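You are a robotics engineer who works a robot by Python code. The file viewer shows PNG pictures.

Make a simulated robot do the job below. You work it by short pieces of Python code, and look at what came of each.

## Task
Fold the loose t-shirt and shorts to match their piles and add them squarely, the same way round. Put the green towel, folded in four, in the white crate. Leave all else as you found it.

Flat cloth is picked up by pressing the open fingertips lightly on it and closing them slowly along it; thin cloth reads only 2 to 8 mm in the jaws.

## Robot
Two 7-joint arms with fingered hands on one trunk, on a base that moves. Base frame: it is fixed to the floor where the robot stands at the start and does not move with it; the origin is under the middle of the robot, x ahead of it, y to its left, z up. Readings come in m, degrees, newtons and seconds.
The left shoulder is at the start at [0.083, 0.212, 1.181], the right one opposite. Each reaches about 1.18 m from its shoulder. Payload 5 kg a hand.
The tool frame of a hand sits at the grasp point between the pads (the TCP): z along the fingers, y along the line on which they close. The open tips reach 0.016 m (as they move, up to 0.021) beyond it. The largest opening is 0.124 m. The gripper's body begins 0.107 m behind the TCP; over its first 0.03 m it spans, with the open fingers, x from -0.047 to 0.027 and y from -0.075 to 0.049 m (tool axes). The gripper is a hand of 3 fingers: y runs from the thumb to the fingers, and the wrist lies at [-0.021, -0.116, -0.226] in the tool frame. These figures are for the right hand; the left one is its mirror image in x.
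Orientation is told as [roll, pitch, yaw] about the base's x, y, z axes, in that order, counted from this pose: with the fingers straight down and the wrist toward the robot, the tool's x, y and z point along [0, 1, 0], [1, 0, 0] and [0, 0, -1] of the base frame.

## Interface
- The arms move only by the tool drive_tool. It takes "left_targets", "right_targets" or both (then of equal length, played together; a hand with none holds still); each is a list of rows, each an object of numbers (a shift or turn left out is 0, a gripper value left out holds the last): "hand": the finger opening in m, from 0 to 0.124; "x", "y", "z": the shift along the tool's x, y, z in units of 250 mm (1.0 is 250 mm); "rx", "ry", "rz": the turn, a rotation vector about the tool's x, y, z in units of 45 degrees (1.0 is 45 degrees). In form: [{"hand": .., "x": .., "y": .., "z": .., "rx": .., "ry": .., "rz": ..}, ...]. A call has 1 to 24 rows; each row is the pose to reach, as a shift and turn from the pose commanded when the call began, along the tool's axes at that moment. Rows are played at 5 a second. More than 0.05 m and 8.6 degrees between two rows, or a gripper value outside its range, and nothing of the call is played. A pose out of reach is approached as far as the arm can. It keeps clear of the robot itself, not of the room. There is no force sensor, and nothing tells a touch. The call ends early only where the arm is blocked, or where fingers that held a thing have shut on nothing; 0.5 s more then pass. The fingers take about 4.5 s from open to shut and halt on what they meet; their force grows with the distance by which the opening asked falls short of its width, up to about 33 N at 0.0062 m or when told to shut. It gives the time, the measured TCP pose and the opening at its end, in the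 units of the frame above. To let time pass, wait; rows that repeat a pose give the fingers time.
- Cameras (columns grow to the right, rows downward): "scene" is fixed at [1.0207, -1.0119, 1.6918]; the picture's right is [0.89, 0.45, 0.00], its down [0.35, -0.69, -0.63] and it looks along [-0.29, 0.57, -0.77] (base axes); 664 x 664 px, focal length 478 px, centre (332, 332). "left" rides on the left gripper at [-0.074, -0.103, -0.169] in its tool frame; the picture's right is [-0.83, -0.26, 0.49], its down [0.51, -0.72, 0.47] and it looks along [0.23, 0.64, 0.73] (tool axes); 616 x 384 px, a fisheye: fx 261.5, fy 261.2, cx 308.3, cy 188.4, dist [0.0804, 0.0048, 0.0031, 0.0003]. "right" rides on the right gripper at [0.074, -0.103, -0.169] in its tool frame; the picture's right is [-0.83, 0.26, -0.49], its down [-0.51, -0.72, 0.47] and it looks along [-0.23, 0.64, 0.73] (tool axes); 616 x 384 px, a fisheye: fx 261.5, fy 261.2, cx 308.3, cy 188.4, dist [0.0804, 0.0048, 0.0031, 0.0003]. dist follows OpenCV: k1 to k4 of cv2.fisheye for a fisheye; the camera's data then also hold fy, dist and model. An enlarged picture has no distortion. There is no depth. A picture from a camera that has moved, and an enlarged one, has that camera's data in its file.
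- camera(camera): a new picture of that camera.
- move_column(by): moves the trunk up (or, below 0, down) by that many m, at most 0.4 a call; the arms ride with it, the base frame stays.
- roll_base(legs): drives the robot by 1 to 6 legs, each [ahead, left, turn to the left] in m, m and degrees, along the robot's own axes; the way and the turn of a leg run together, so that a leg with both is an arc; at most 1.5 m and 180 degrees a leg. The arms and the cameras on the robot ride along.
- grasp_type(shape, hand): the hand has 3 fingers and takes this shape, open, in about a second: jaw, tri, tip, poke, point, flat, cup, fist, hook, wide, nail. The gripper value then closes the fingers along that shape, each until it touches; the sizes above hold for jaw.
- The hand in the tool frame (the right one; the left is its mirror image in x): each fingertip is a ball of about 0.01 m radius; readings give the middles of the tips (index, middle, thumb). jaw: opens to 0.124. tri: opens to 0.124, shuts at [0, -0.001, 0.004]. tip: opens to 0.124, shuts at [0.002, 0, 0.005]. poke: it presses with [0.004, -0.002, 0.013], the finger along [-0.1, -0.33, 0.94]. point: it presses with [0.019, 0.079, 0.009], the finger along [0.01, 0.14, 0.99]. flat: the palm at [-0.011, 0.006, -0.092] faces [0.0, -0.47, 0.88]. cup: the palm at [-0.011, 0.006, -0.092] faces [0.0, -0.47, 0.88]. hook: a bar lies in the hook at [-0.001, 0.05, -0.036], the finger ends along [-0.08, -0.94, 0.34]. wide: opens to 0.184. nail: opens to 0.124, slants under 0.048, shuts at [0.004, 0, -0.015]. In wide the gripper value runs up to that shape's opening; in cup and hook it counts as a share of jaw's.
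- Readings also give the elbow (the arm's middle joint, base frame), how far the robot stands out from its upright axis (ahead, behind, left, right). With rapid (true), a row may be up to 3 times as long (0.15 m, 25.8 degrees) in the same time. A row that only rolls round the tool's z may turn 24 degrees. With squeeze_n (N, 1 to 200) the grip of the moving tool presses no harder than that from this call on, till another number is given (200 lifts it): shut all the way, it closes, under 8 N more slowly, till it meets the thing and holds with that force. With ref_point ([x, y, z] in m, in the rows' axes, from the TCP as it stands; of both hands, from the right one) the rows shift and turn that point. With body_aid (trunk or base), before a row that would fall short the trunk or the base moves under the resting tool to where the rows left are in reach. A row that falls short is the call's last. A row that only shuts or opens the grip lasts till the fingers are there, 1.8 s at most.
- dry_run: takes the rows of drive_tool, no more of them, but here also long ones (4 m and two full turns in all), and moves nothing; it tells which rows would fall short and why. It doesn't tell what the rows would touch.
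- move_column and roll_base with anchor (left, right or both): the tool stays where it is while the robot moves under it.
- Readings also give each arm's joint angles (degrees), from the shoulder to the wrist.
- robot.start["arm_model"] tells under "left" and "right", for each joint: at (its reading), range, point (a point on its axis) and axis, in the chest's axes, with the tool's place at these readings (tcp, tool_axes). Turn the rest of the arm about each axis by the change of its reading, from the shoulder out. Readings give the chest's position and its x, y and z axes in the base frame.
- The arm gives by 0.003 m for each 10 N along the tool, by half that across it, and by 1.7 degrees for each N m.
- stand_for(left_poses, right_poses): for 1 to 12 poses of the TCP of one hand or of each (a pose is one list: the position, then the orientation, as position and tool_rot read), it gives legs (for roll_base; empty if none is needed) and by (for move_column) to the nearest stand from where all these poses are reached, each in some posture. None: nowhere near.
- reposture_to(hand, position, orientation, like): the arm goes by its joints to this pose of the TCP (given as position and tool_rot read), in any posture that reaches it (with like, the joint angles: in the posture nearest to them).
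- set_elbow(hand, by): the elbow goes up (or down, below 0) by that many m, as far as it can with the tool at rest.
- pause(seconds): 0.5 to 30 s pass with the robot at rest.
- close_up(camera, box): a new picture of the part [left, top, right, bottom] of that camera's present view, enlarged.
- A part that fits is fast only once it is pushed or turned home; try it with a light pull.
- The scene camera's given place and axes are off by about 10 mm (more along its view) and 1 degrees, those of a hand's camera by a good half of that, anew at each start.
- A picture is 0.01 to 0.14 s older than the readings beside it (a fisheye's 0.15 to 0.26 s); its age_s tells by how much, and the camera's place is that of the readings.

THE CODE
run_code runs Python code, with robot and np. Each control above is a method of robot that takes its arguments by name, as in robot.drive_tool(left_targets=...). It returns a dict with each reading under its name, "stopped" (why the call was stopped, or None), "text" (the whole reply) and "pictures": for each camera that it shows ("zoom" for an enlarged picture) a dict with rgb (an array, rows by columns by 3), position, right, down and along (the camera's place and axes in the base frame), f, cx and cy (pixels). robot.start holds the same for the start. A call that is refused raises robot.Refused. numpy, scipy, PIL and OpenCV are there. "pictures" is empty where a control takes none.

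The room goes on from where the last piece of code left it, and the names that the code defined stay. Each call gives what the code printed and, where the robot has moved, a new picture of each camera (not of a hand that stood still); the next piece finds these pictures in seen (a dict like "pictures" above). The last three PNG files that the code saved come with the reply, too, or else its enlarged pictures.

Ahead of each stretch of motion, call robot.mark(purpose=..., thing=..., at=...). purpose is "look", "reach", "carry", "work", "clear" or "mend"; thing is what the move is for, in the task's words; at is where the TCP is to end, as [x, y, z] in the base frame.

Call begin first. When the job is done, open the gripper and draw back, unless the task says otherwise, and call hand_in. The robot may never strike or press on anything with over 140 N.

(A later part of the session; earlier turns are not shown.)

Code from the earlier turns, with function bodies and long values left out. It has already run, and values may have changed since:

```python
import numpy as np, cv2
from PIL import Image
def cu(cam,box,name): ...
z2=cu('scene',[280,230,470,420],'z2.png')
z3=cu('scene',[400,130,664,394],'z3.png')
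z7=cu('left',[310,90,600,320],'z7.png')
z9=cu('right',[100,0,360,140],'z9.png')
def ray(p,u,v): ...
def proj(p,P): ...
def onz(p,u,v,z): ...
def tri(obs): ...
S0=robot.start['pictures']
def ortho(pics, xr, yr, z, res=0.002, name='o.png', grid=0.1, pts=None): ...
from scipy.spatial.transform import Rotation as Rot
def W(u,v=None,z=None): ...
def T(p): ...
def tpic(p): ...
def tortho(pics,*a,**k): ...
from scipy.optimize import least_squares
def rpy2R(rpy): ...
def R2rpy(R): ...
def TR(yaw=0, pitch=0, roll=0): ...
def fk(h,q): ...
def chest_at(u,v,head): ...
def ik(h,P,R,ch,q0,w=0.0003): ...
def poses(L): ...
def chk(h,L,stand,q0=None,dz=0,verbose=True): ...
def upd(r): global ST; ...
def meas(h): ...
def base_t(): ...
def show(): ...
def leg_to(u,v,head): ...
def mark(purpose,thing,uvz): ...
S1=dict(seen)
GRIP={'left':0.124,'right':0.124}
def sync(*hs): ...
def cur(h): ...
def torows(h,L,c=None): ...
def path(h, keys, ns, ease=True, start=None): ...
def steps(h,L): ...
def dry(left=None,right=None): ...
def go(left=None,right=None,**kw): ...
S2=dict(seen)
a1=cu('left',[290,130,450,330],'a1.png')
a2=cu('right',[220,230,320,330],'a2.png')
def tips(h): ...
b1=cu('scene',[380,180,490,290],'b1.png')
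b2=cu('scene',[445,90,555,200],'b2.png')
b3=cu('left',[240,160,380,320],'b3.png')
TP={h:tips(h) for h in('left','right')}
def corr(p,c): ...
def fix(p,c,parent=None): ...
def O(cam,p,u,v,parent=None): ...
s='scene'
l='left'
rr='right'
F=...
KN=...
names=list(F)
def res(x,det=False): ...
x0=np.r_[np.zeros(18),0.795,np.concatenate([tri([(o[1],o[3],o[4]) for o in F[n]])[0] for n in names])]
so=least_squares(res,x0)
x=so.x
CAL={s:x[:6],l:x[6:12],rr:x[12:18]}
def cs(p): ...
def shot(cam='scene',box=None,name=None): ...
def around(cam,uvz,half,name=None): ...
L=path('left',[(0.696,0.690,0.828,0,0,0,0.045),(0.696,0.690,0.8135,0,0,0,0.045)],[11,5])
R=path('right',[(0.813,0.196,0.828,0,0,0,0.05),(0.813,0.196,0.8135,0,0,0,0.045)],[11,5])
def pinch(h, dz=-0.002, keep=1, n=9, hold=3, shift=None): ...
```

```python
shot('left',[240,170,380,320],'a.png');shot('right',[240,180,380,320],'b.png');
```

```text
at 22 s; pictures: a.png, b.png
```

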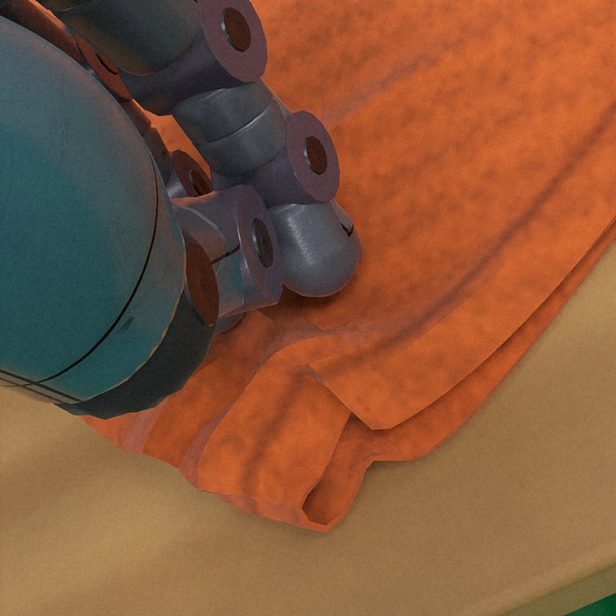

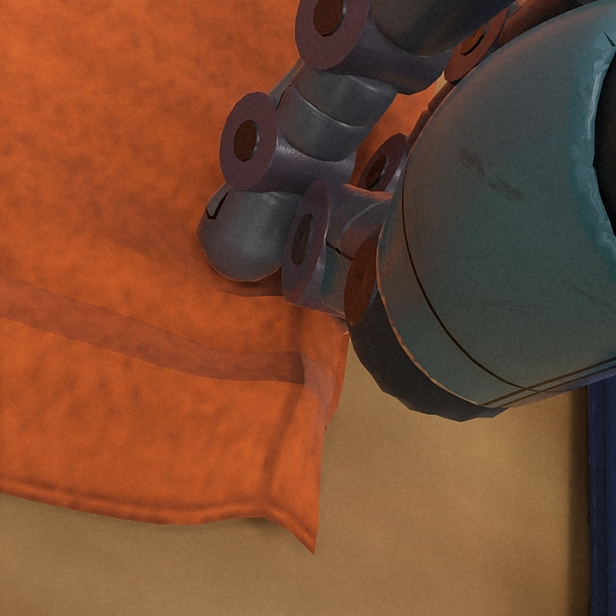

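```python
def rel(h,d,grip=None):
    q=cur(h).copy(); q[:len(d)]+=d
    if grip is not None: q[6]=grip
    return q
L=path('left',[rel('left',(0.004,0,0.025))],[4]);R=path('right',[rel('right',(0.004,0,0.025))],[4])
mark('work','loose t-shirt, lift the near side',R[-1])
r=go(L,R)
around('scene',(0.83,0.196,0.82),40,'a.png');around('scene',(0.71,0.69,0.82),40,'b.png');
```

```text
STOPPED: stopped in row 1 (right hand): the held thing left the tool; the commanded pose is now the measured one
time_s: 22.8
left_position: [0.8879, 0.4539, 0.8142]
left_tool_rot: [-0.1, 0.1, -16.9]
left_gripper_width: 0.0
left_shape: jaw
left_fingertips: [[-0.0081, 0.0024, 0.0021], [0.0177, 0.0074, 0.0036], [0.0031, 0.0108, -0.0048]]
left_joint angles: [42.5, 65.8, -55.2, 130.9, 19.1, -66.3, 67.6]
left_elbow: [0.6449, 0.923, 1.1101]
right_position: [0.8577, -0.0536, 0.8138]
right_tool_rot: [-0.3, -0.1, -16.4]
right_gripper_width: 0.0
right_shape: jaw
right_fingertips: [[0.0141, -0.0002, 0.0021], [-0.0159, 0.005, 0.0026], [0.0002, 0.0091, -0.0032]]
right_joint angles: [62.6, 59.0, -68.7, 117.4, 26.1, -64.2, 66.0]
right_elbow: [0.385, -0.2931, 1.1139]
left joints allow a turn about the tool's z of: [240.0, -60.0]
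right joints allow a turn about the tool's z of: [110.0, -230.0]
trunk travel left (down, up): [-0.496, 0.067]
robot x, y, heading: [0.3184, 0.3563, -16.2]
stands out: [0.7, 0.26, 0.73, 0.69]
chest position: [0.3489, 0.347, 1.3155]
chest axes: [[0.9012, -0.2635, -0.3442], [0.2806, 0.9598, -0.0001], [0.3304, -0.0965, 0.9389]]
stopped in row 1 (right hand): the held thing left the tool; the commanded pose is now the measured one
at 23 s; pictures: scene, a.png, b.png
```

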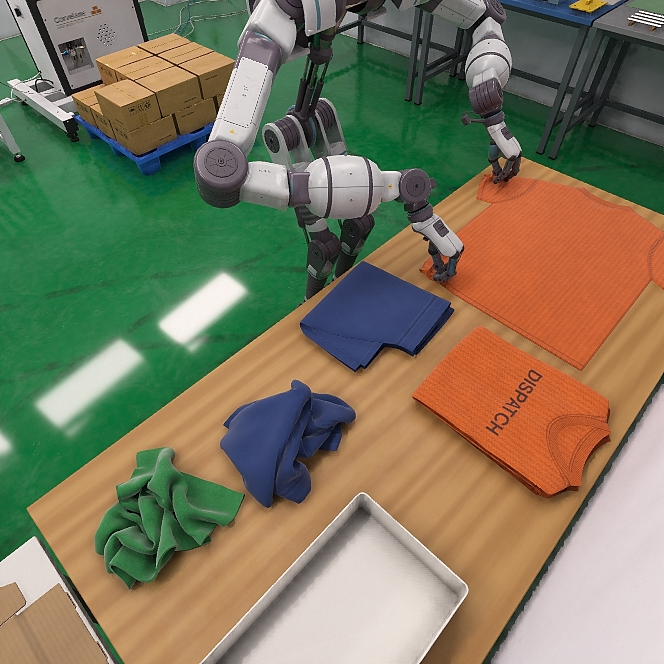

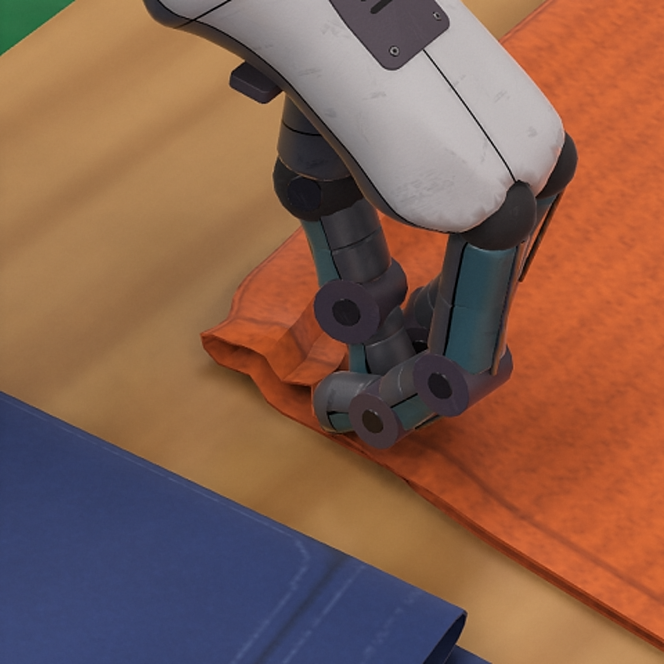

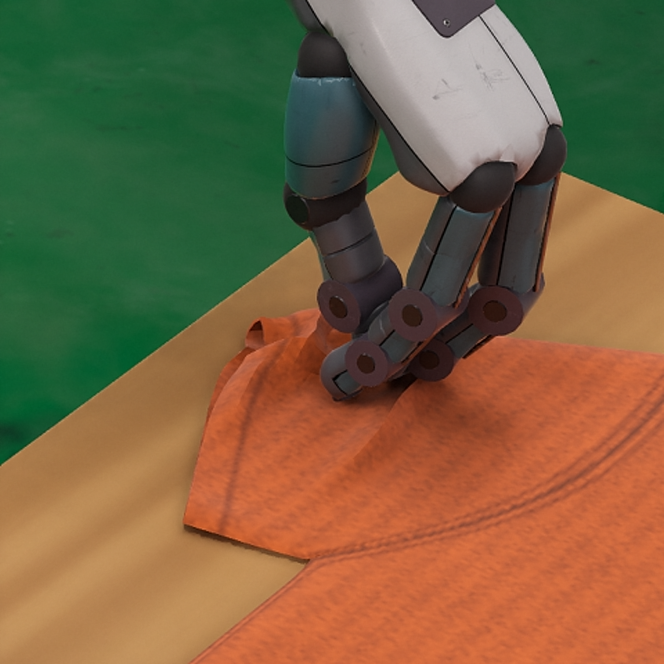

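```python
L=path('left',[rel('left',(0.004,0,0.023))],[4]);R=path('right',[rel('right',(0.004,0,0.023))],[4])
r=go(L,R)
around('scene',(0.83,0.196,0.82),40,'a.png');around('scene',(0.71,0.69,0.82),40,'b.png');
```

```text
left meas-cmd [ 0.0006  0.0001 -0.0002] w 0.0 tips [[-0.0117, 0.0024, 0.0033], [0.0174, 0.0062, 0.0037], [0.0017, 0.0092, -0.0052]]
right meas-cmd [-0.      0.0003  0.0002] w 0.0 tips [[0.0123, 0.0019, 0.0037], [-0.0169, 0.0037, 0.0026], [-0.0013, 0.0067, -0.0034]]
at 24 s; pictures: scene, right, left, a.png, b.png
```

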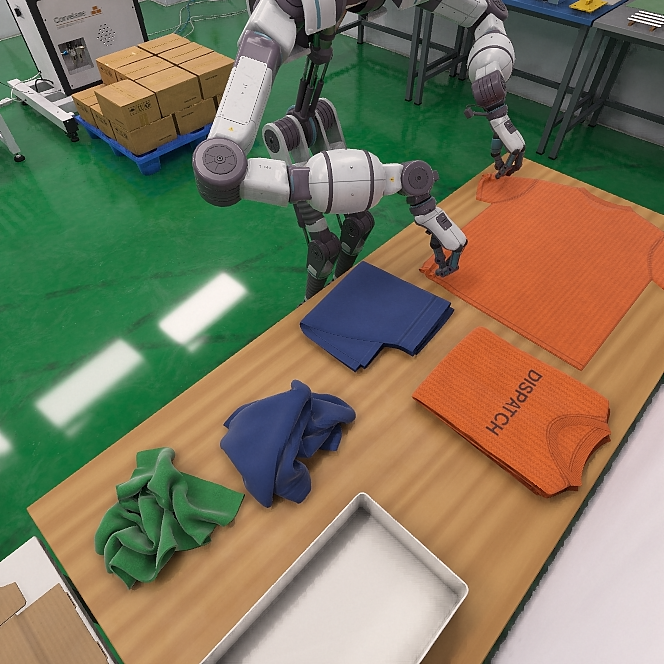

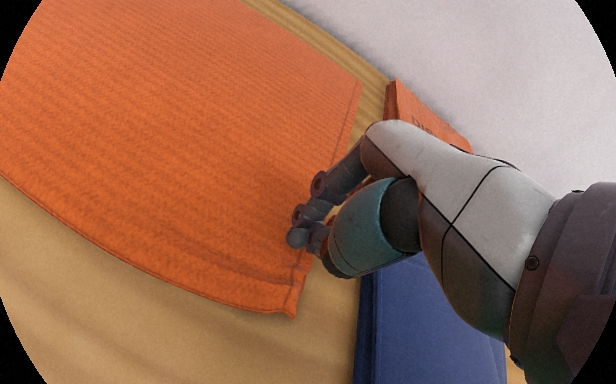

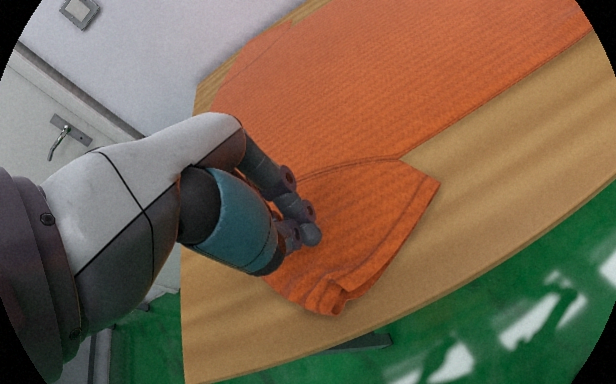

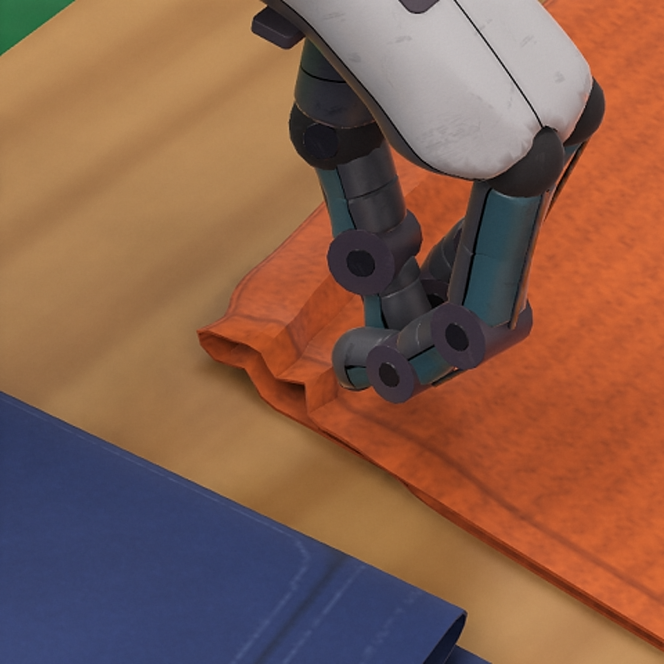

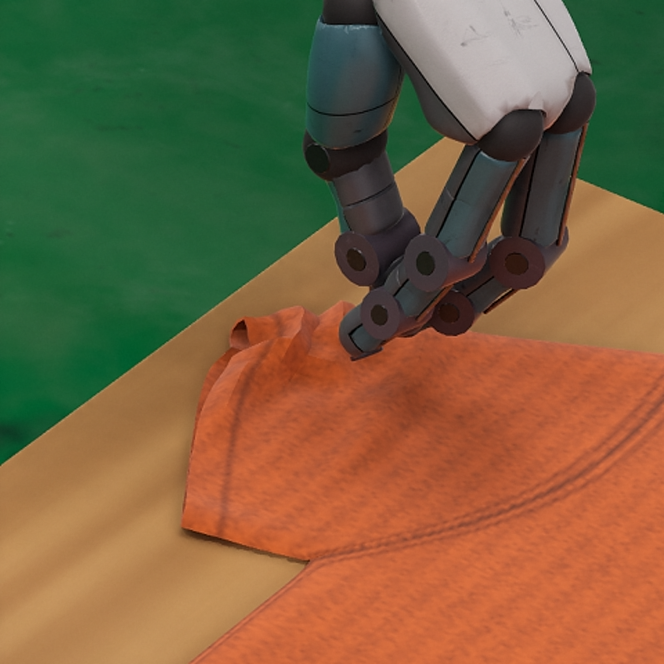

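```python
pl=shot('left'); pr=shot('right')
pl2=shot('left',[250,140,450,340]); pr2=shot('right',[180,170,360,350])
tortho([pl,pl2],(0.6,0.9),(0.5,0.9),0.80,res=0.0005,name='ol.png',grid=0.05);
tortho([pr,pr2],(0.7,1.0),(0.05,0.45),0.80,res=0.0005,name='or.png',grid=0.05);
def scene_tiles(boxes): return [shot('scene')]+[shot('scene',b) for b in boxes]
LEFTT=[[400,140,540,280],[524,140,664,280],[400,250,540,390],[524,250,664,390]]
tortho(scene_tiles(LEFTT),(0.6,1.45),(0.0,0.95),0.8015,res=0.001,name='o.png',grid=0.05);
```

```text
at 24 s; pictures: ol.png, or.png, o.png
```

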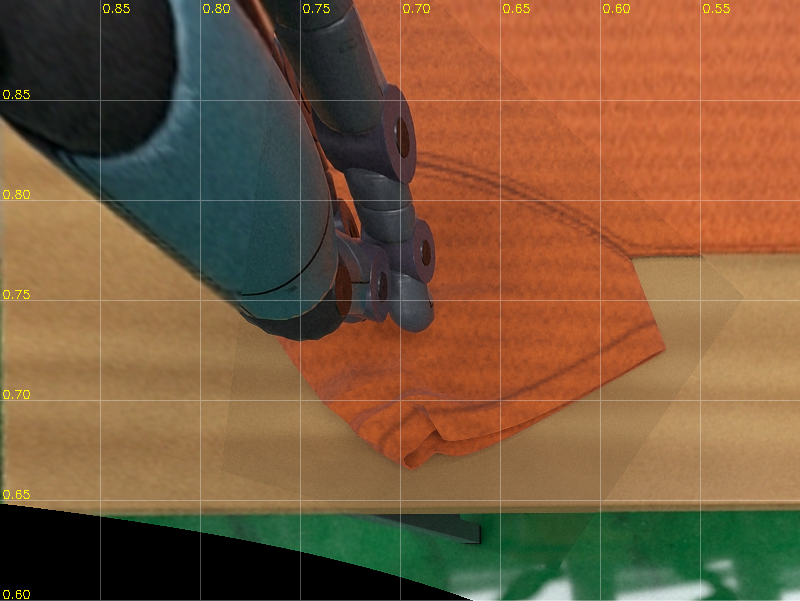

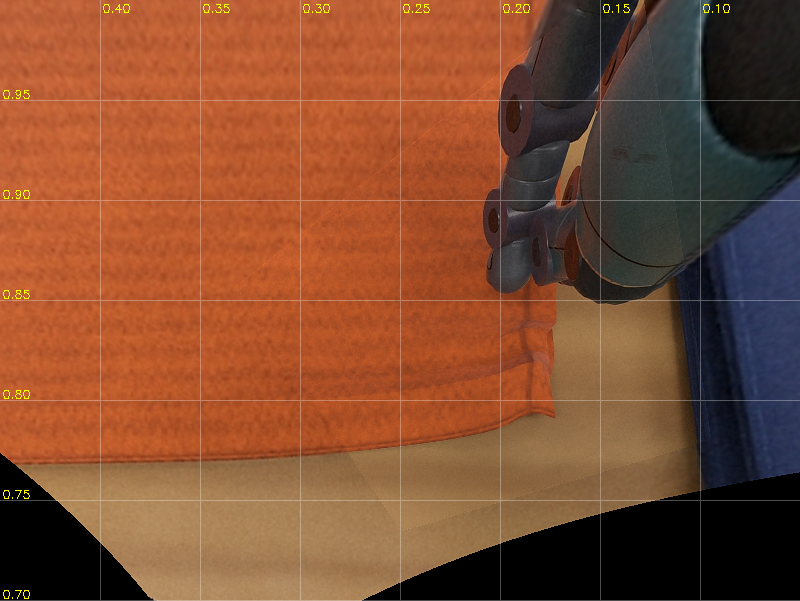

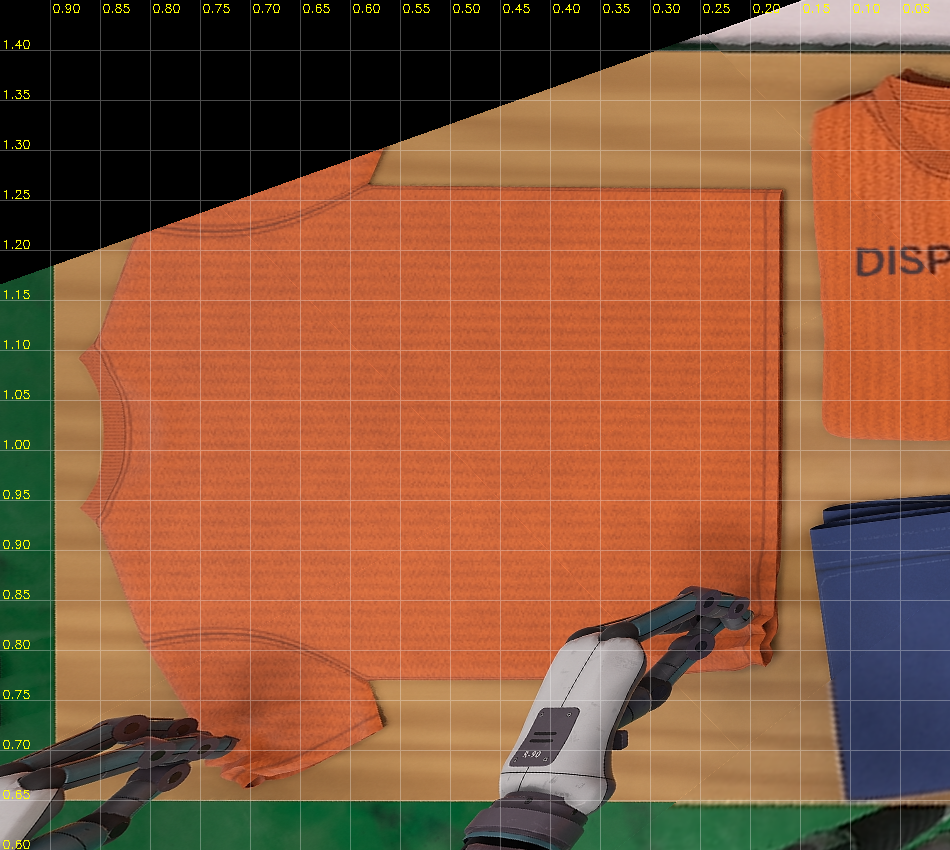

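```python
L=path('left',[(0.698,0.695,0.835,0,-1.5,0,0.05),(0.695,0.695,0.808,0,-1.5,0,0.05)],[8,6]); L[:,6]=0.05
R=path('right',[(0.818,0.198,0.835,0,-1.5,0,0.042),(0.814,0.198,0.808,0,-1.5,0,0.042)],[8,6]); R[:,6]=0.042
mark('mend','loose t-shirt, grip the near side anew',R[-1])
r=go(L,R,squeeze_n=12); show()
around('scene',(0.813,0.196,0.81),40,'a.png');around('scene',(0.696,0.69,0.81),40,'b.png');
```

```text
left meas-cmd [-0.0003 -0.0005  0.0063] w 0.0508 tips [[-0.0084, 0.0348, 0.0052], [0.0152, 0.0343, 0.0036], [0.0009, -0.0348, 0.0029]]
right meas-cmd [-0.0002  0.0006  0.0053] w 0.043 tips [[0.0081, 0.03, 0.004], [-0.0149, 0.0303, 0.0056], [-0.0003, -0.0312, 0.0027]]
left uvz [0.6947 0.6945 0.8143] yaw,pitch,roll [-0.1 -1.3 -0.2] w 0.0508 q [ 39  68 -55 134  15 -65  70] elb [0.33 1.08 1.12]
right uvz [0.8138 0.1986 0.8133] yaw,pitch,roll [-0.  -1.2  0.1] w 0.043 q [ 61  60 -69 120  23 -64  69] elb [ 0.44 -0.18  1.12]
base [0.2018 0.4331 0.6   ] chest [0.2314 0.4324 1.316 ] t 27.7
at 28 s; pictures: scene, right, left, a.png, b.png
```

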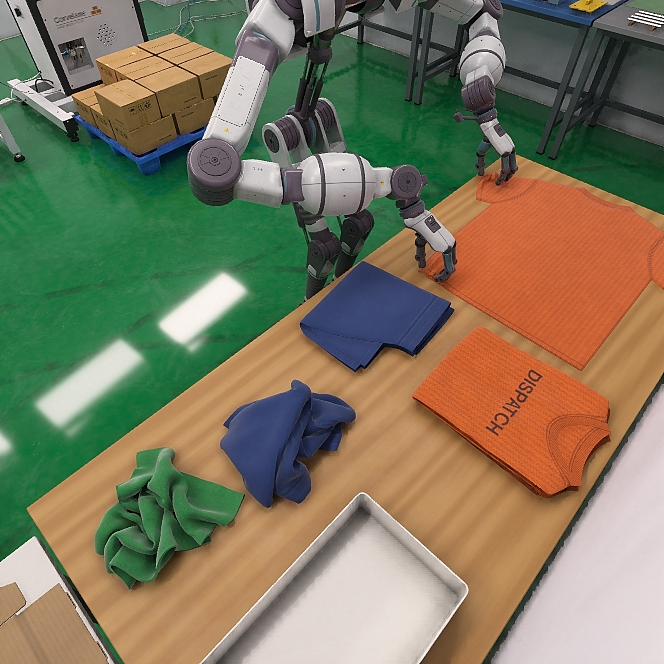

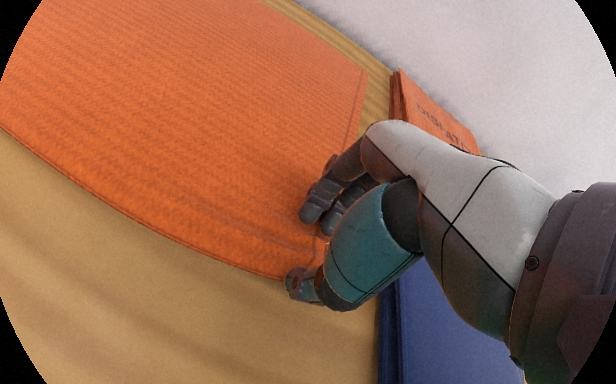

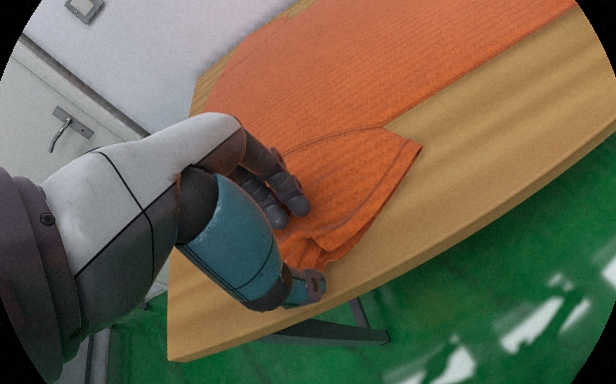

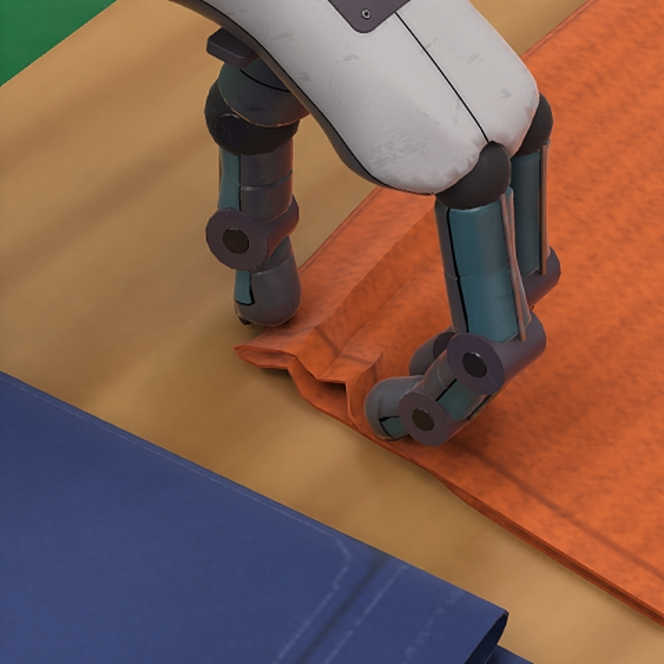

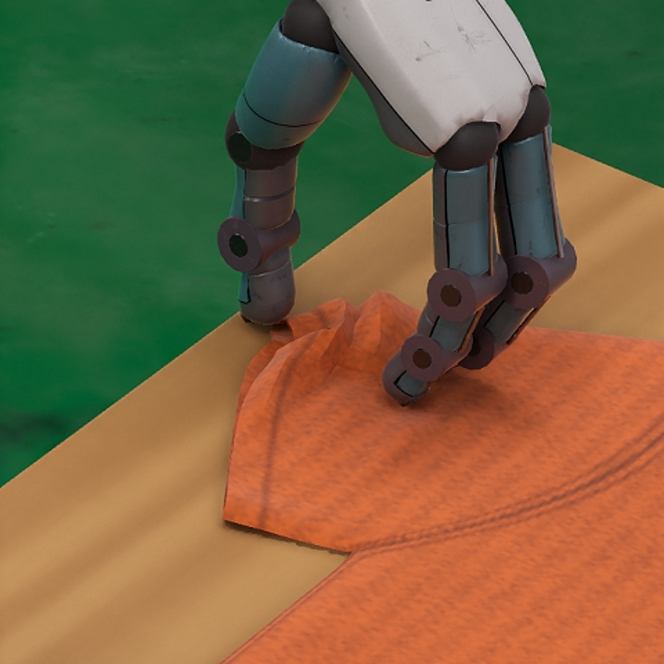

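```python
def closeto(h,w,z,keep=1,n=8):
    c=cur(h); y=T(TR(*c[3:6])[:,1]); y[2]=0; out=[]
    for i in range(1,n+1):
        q=c.copy(); s=i/n
        q[:3]+=y*keep*(c[6]-w)/2*s; q[2]=z; q[6]=c[6]+(w-c[6])*s; out.append(q)
    return np.array(out)
mark('work','loose t-shirt, pinch the near side',(0.83,0.198,0.81))
r=go(closeto('left',0.014,0.811,0.9),closeto('right',0.012,0.810,0.9))
around('scene',(0.83,0.196,0.81),40,'a.png');around('scene',(0.71,0.69,0.81),40,'b.png');shot('left',[240,170,380,320],'c.png');
```

```text
left meas-cmd [-0.0002 -0.0002  0.0021] w 0.0155 tips [[-0.0087, 0.0119, 0.0032], [0.015, 0.0155, 0.0025], [-0.0011, -0.0089, 0.0011]]
right meas-cmd [-0.0003 -0.0001  0.0021] w 0.0139 tips [[0.0082, 0.012, 0.0033], [-0.0153, 0.0135, 0.0037], [0.0007, -0.0104, 0.002]]
at 30 s; pictures: scene, right, left, a.png, b.png, c.png
```

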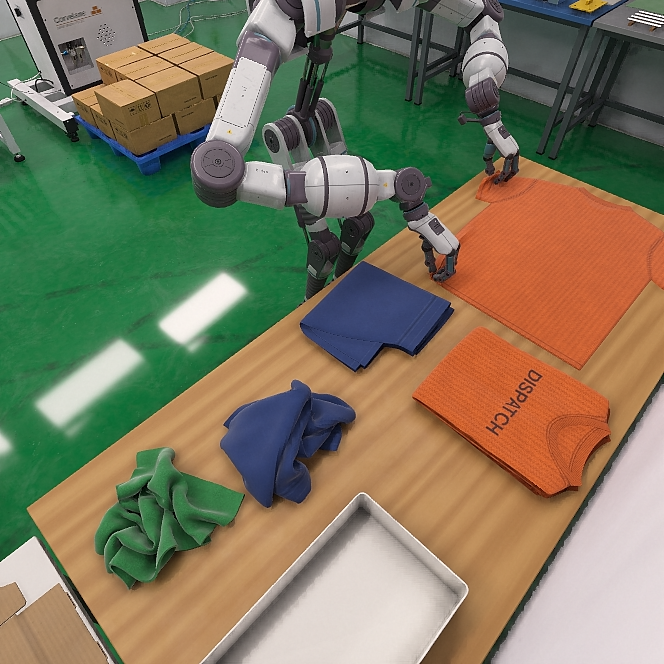

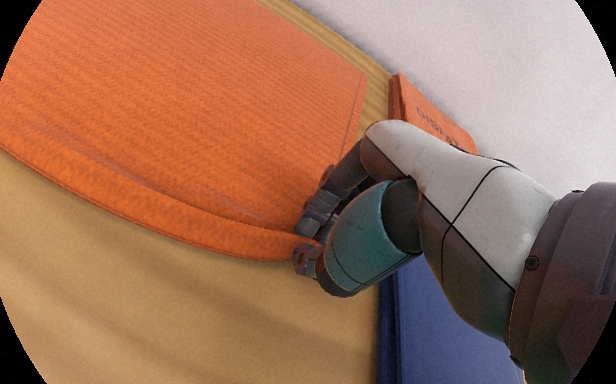

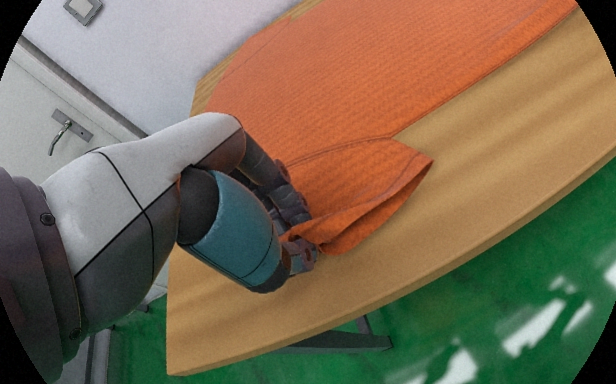

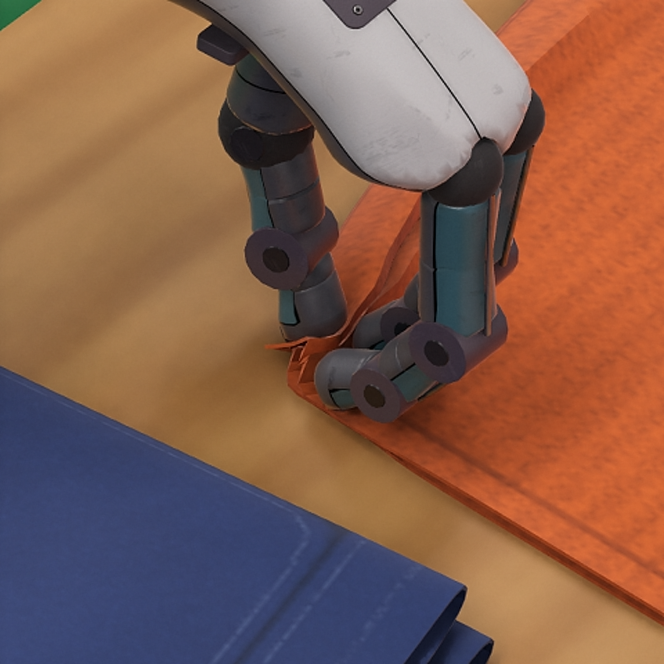

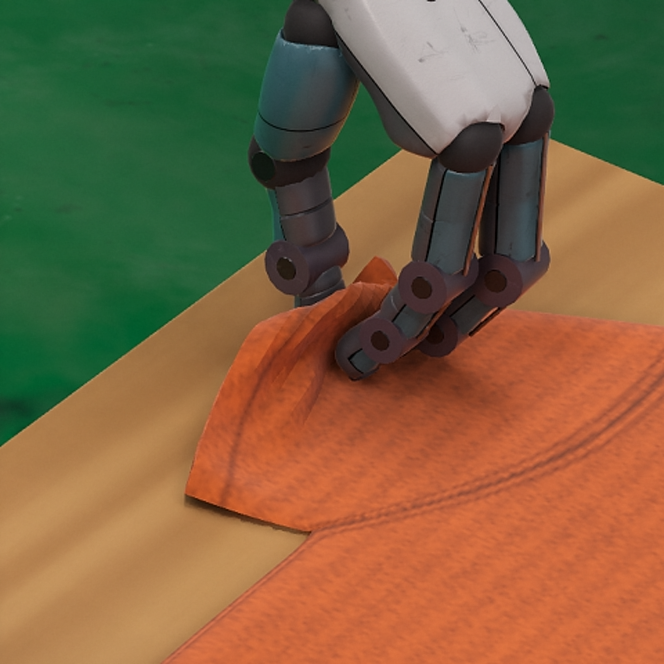

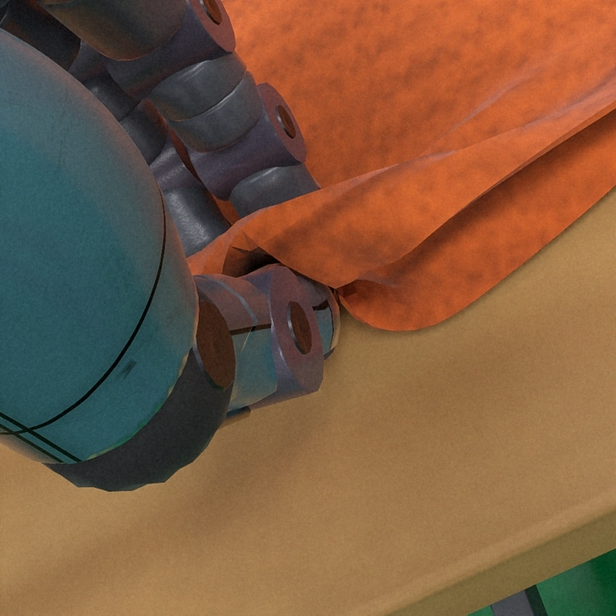

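```python
L=np.array([rel('left',(0,0,0.001),0.007)]+[rel('left',(0,0,0.001),0.0)]*4)
R=np.array([rel('right',(0,0,0.001),0.006)]+[rel('right',(0,0,0.001),0.0)]*4)
r=go(L,R,squeeze_n=8)
L=path('left',[rel('left',(0.004,0,0.03))],[4]);R=path('right',[rel('right',(0.003,0,0.02))],[4])
mark('work','loose t-shirt, fold the near side in',R[-1])
r=go(L,R)
around('scene',(0.83,0.196,0.82),40,'a.png');around('scene',(0.71,0.69,0.82),40,'b.png');shot('right',[240,170,380,320],'c.png');
```

```text
left meas-cmd [ 0.0002 -0.      0.0013] w 0.0126 tips [[-0.0083, 0.0106, 0.0029], [0.0153, 0.014, 0.0027], [-0.0005, -0.0094, 0.002]]
right meas-cmd [-0.0004  0.      0.0019] w 0.0103 tips [[0.0085, 0.0117, 0.0039], [-0.0143, 0.0116, 0.0041], [0.0009, -0.0098, 0.0019]]
left meas-cmd [ 0.     -0.0003  0.0002] w 0.0124 tips [[-0.0091, 0.0113, 0.0031], [0.0153, 0.014, 0.0027], [-0.0005, -0.0094, 0.002]]
right meas-cmd [-0.0003  0.0002  0.0003] w 0.0099 tips [[0.0077, 0.0111, 0.004], [-0.0143, 0.0116, 0.0041], [0.0009, -0.0098, 0.0019]]
at 32 s; pictures: scene, right, left, a.png, b.png, c.png
```

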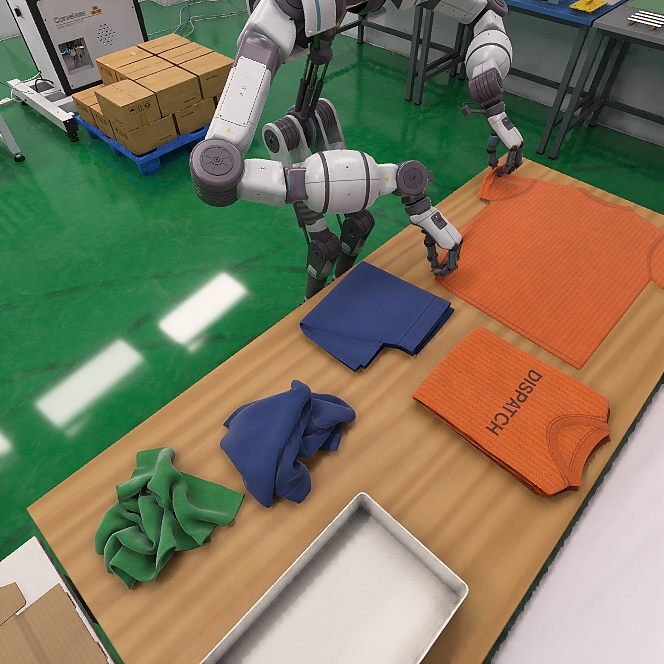

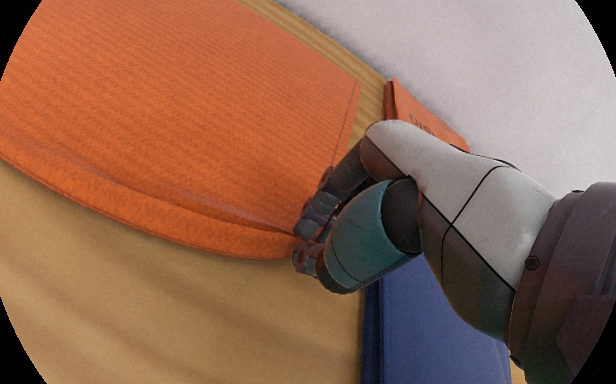

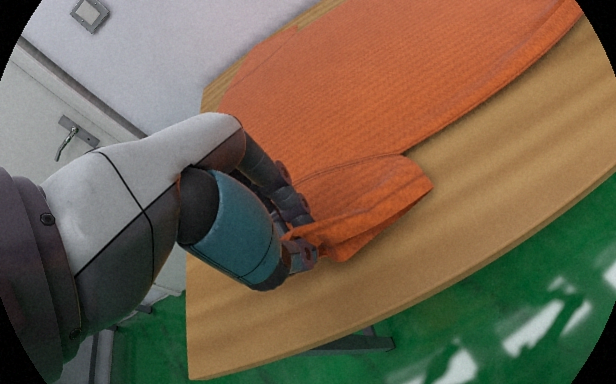

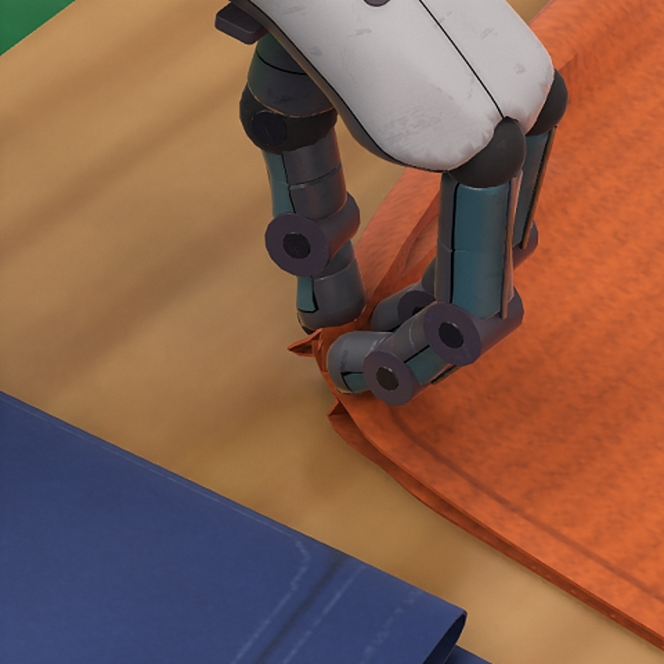

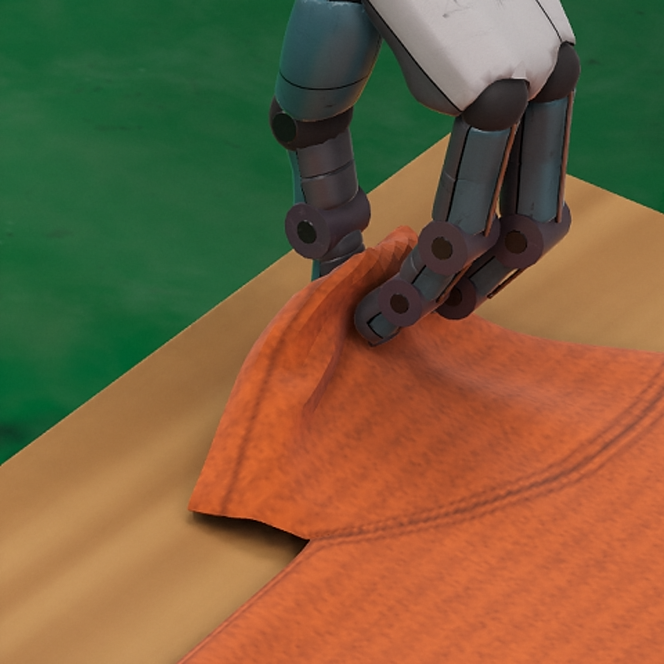

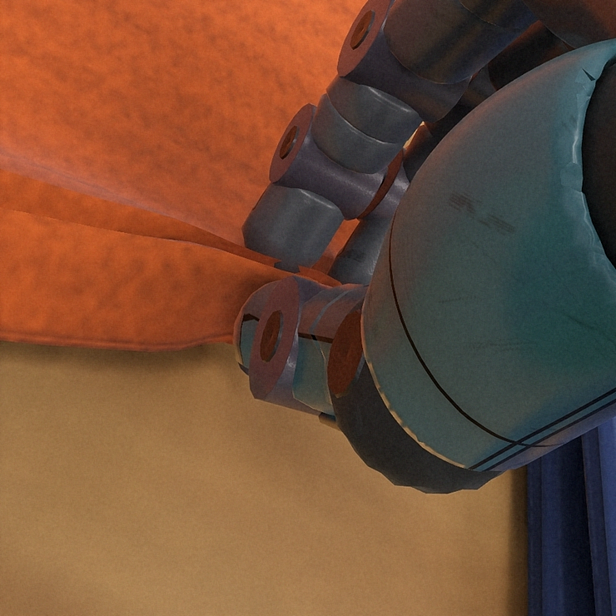

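```python
tortho(scene_tiles(LEFTT),(0.6,1.45),(0.0,0.95),0.8025,res=0.001,name='o.png',grid=0.05);
tortho(scene_tiles([[400,300,560,460],[480,360,640,520],[280,240,470,400]]),(0.6,1.45),(-0.3,0.25),0.830,res=0.0008,name='o2.png',grid=0.05);
print(cur('left'),cur('right'))
```

```text
[ 0.7152  0.695   0.842   0.     -1.5     0.      0.    ] [ 0.8305  0.198   0.831   0.     -1.5     0.      0.    ]
at 32 s; pictures: o.png, o2.png
```

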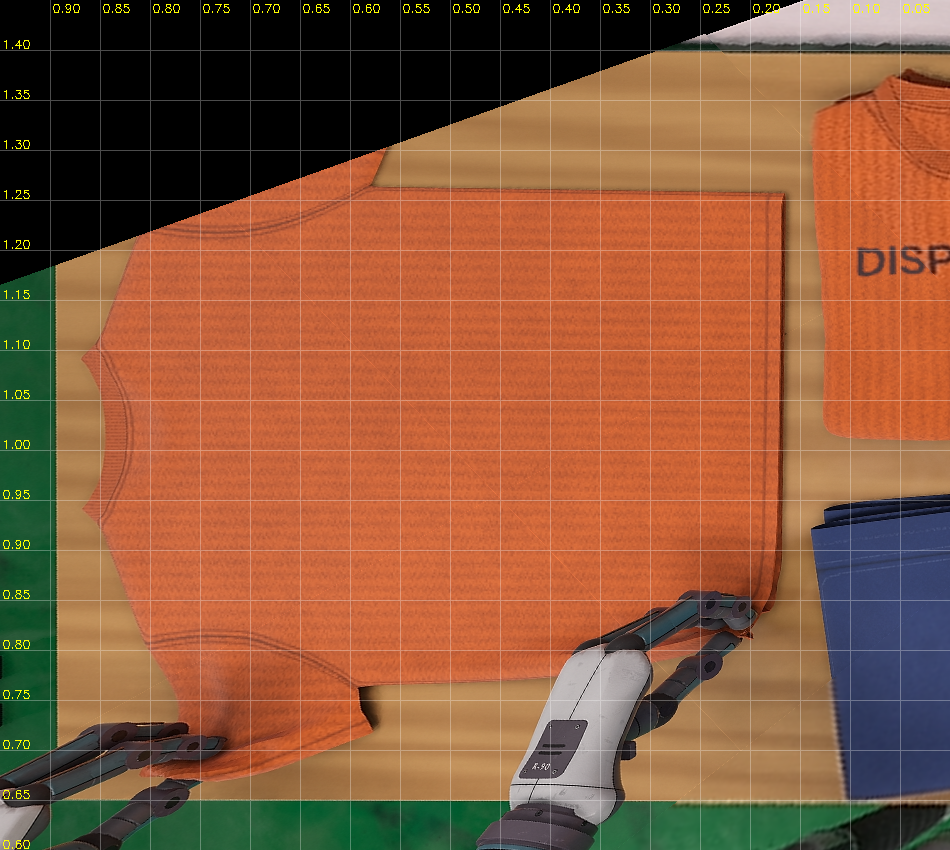

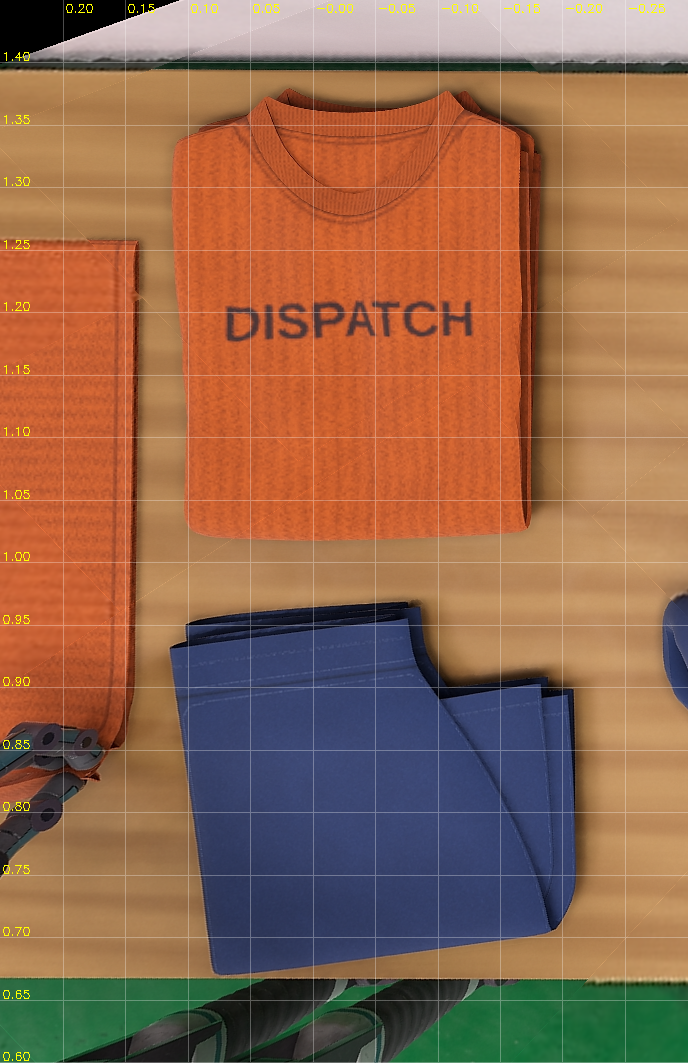

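```python
def arc(h,uf,r,zf,zend,pitch_end,n,sgn=1,v_end=None,flat=0.9,axis=0):
    c=cur(h); a0=np.arctan2(c[2]-zf,sgn*(uf-c[axis])); r0=np.hypot(c[2]-zf,uf-c[axis]); a1=np.pi-np.arcsin((zend-zf)/r)
    out=[]
    for i in range(1,n+1):
        s=i/n; s=0.5*s+0.5*(3*s*s-2*s**3); a=a0+(a1-a0)*s; rr_=r0+(r-r0)*s
        q=c.copy(); q[axis]=uf-sgn*rr_*np.cos(a); q[2]=zf+rr_*np.sin(a)*(1-(1-flat)*np.sin(np.pi*s)); q[4]=c[4]+(pitch_end-c[4])*s
        if v_end is not None: q[1-axis]=c[1-axis]+(v_end-c[1-axis])*s
        out.append(q)
    return np.array(out)
L=arc('left',0.880,0.166,0.806,0.832,33,18,v_end=0.697,flat=0.85); R=arc('right',0.874,0.049,0.806,0.830,33,18,v_end=0.195,flat=0.95)
print(L[[5,9,-1]],R[[5,9,-1]],steps('left',L)); dry(L,R)
mark('work','loose t-shirt, fold the near side in',L[-1])
r=go(L,R); show()
around('scene',(0.93,0.25,0.82),60,'a.png');around('scene',(0.98,0.65,0.82),60,'b.png');
```

```text
[[ 0.7944  0.6956  0.933   0.      8.7222  0.      0.    ]
 [ 0.9166  0.6961  0.9452  0.     18.1399  0.      0.    ]
 [ 1.044   0.697   0.832   0.     33.      0.      0.    ]] [[ 0.8535  0.1971  0.8496  0.      8.7222  0.      0.    ]
 [ 0.8814  0.1963  0.8526  0.     18.1399  0.      0.    ]
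 [ 0.9167  0.195   0.83    0.     33.      0.      0.    ]] (np.float64(0.032030442287582304), np.float64(2.3899176954732577))
every row is in reach
left fingertips at the last pose, as now bent (base frame): [[1.205, 0.355, 0.824], [1.215, 0.377, 0.822], [1.191, 0.367, 0.836]]
right fingertips at the last pose, as now bent (base frame): [[0.943, -0.073, 0.821], [0.937, -0.095, 0.82], [0.925, -0.075, 0.834]]
left meas-cmd [-0.0001  0.0002  0.0012] w 0.0109 tips [[-0.0091, 0.0118, 0.0041], [0.0157, 0.0127, 0.0023], [-0.0005, -0.0094, 0.002]]
right meas-cmd [ 0.0002 -0.001  -0.0003] w 0.0053 tips [[0.0088, 0.0097, 0.0036], [-0.015, 0.0092, 0.0034], [0.0009, -0.0098, 0.0019]]
left uvz [1.0439 0.6972 0.8332] yaw,pitch,roll [ 0.  33.  -0.1] w 0.0109 q [ 81  26 -56  54  56 -86  19] elb [0.64 0.84 1.11]
right uvz [0.917  0.194  0.8297] yaw,pitch,roll [-0.1 33.1 -0.1] w 0.0053 q [ 78  43 -68  85  65 -84  39] elb [ 0.58 -0.08  1.12]
base [0.2019 0.4331 0.6   ] chest [0.234  0.433  1.3152] t 36.4
at 37 s; pictures: scene, right, left, a.png, b.png
```

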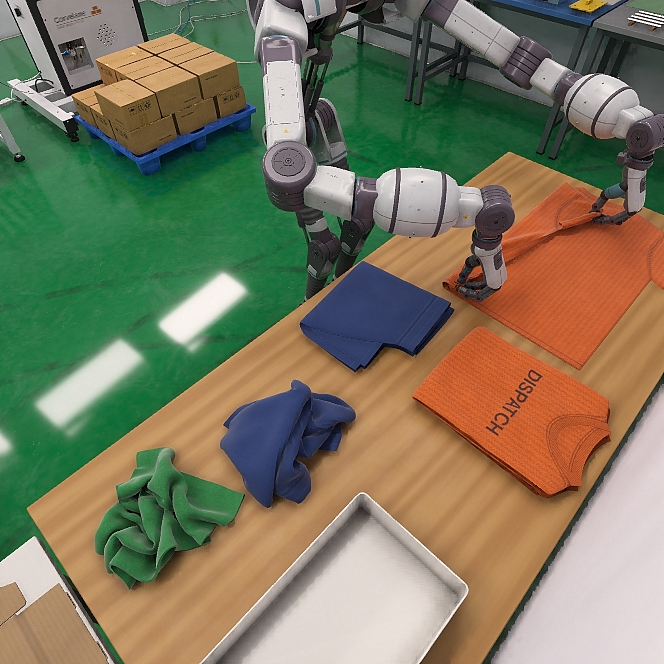

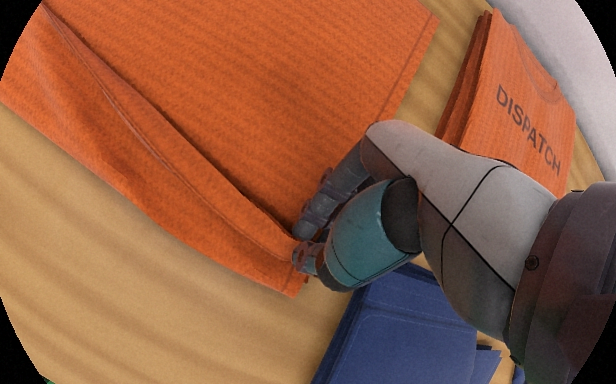

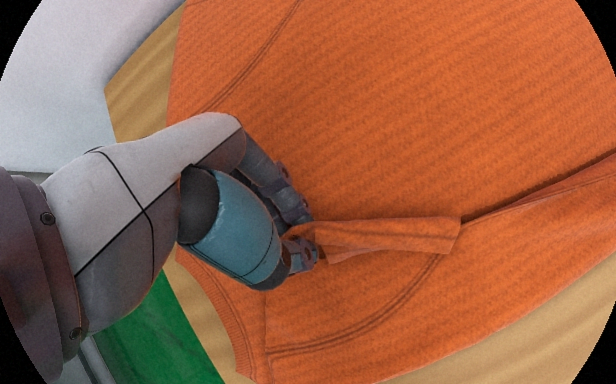

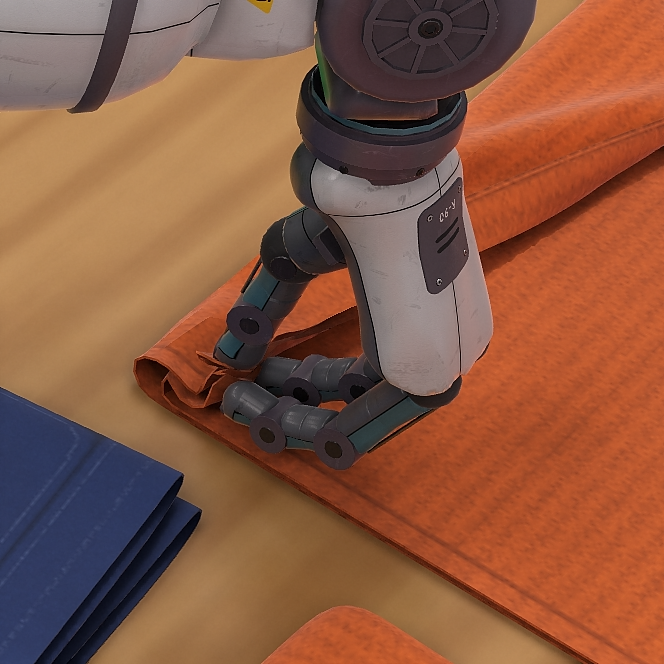

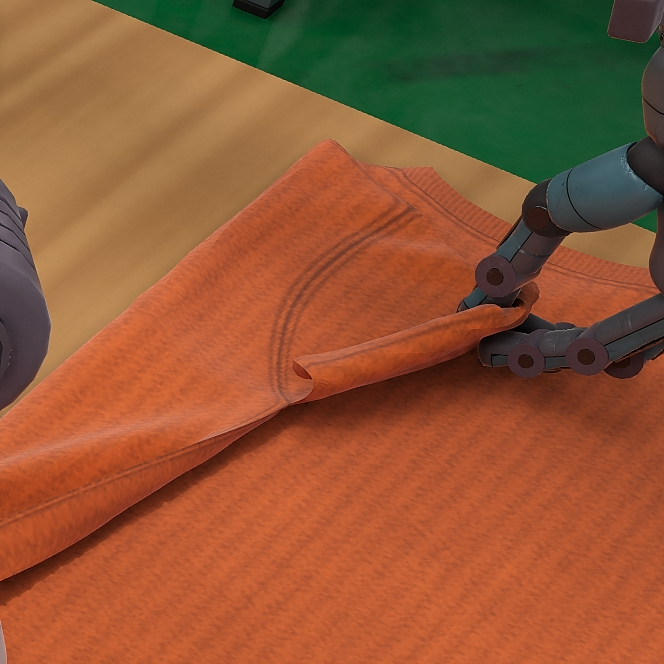

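```python
tortho(scene_tiles(LEFTT),(0.7,1.35),(0.05,0.95),0.806,res=0.001,name='o.png',grid=0.05);
tortho([shot('right'),shot('right',[0,0,330,330])],(0.7,1.35),(0.05,0.95),0.806,res=0.001,name='or.png',grid=0.05);
tortho([shot('left')],(0.7,1.35),(0.05,0.95),0.806,res=0.001,name='ol.png',grid=0.05);
```

```text
at 37 s; pictures: o.png, or.png, ol.png
```

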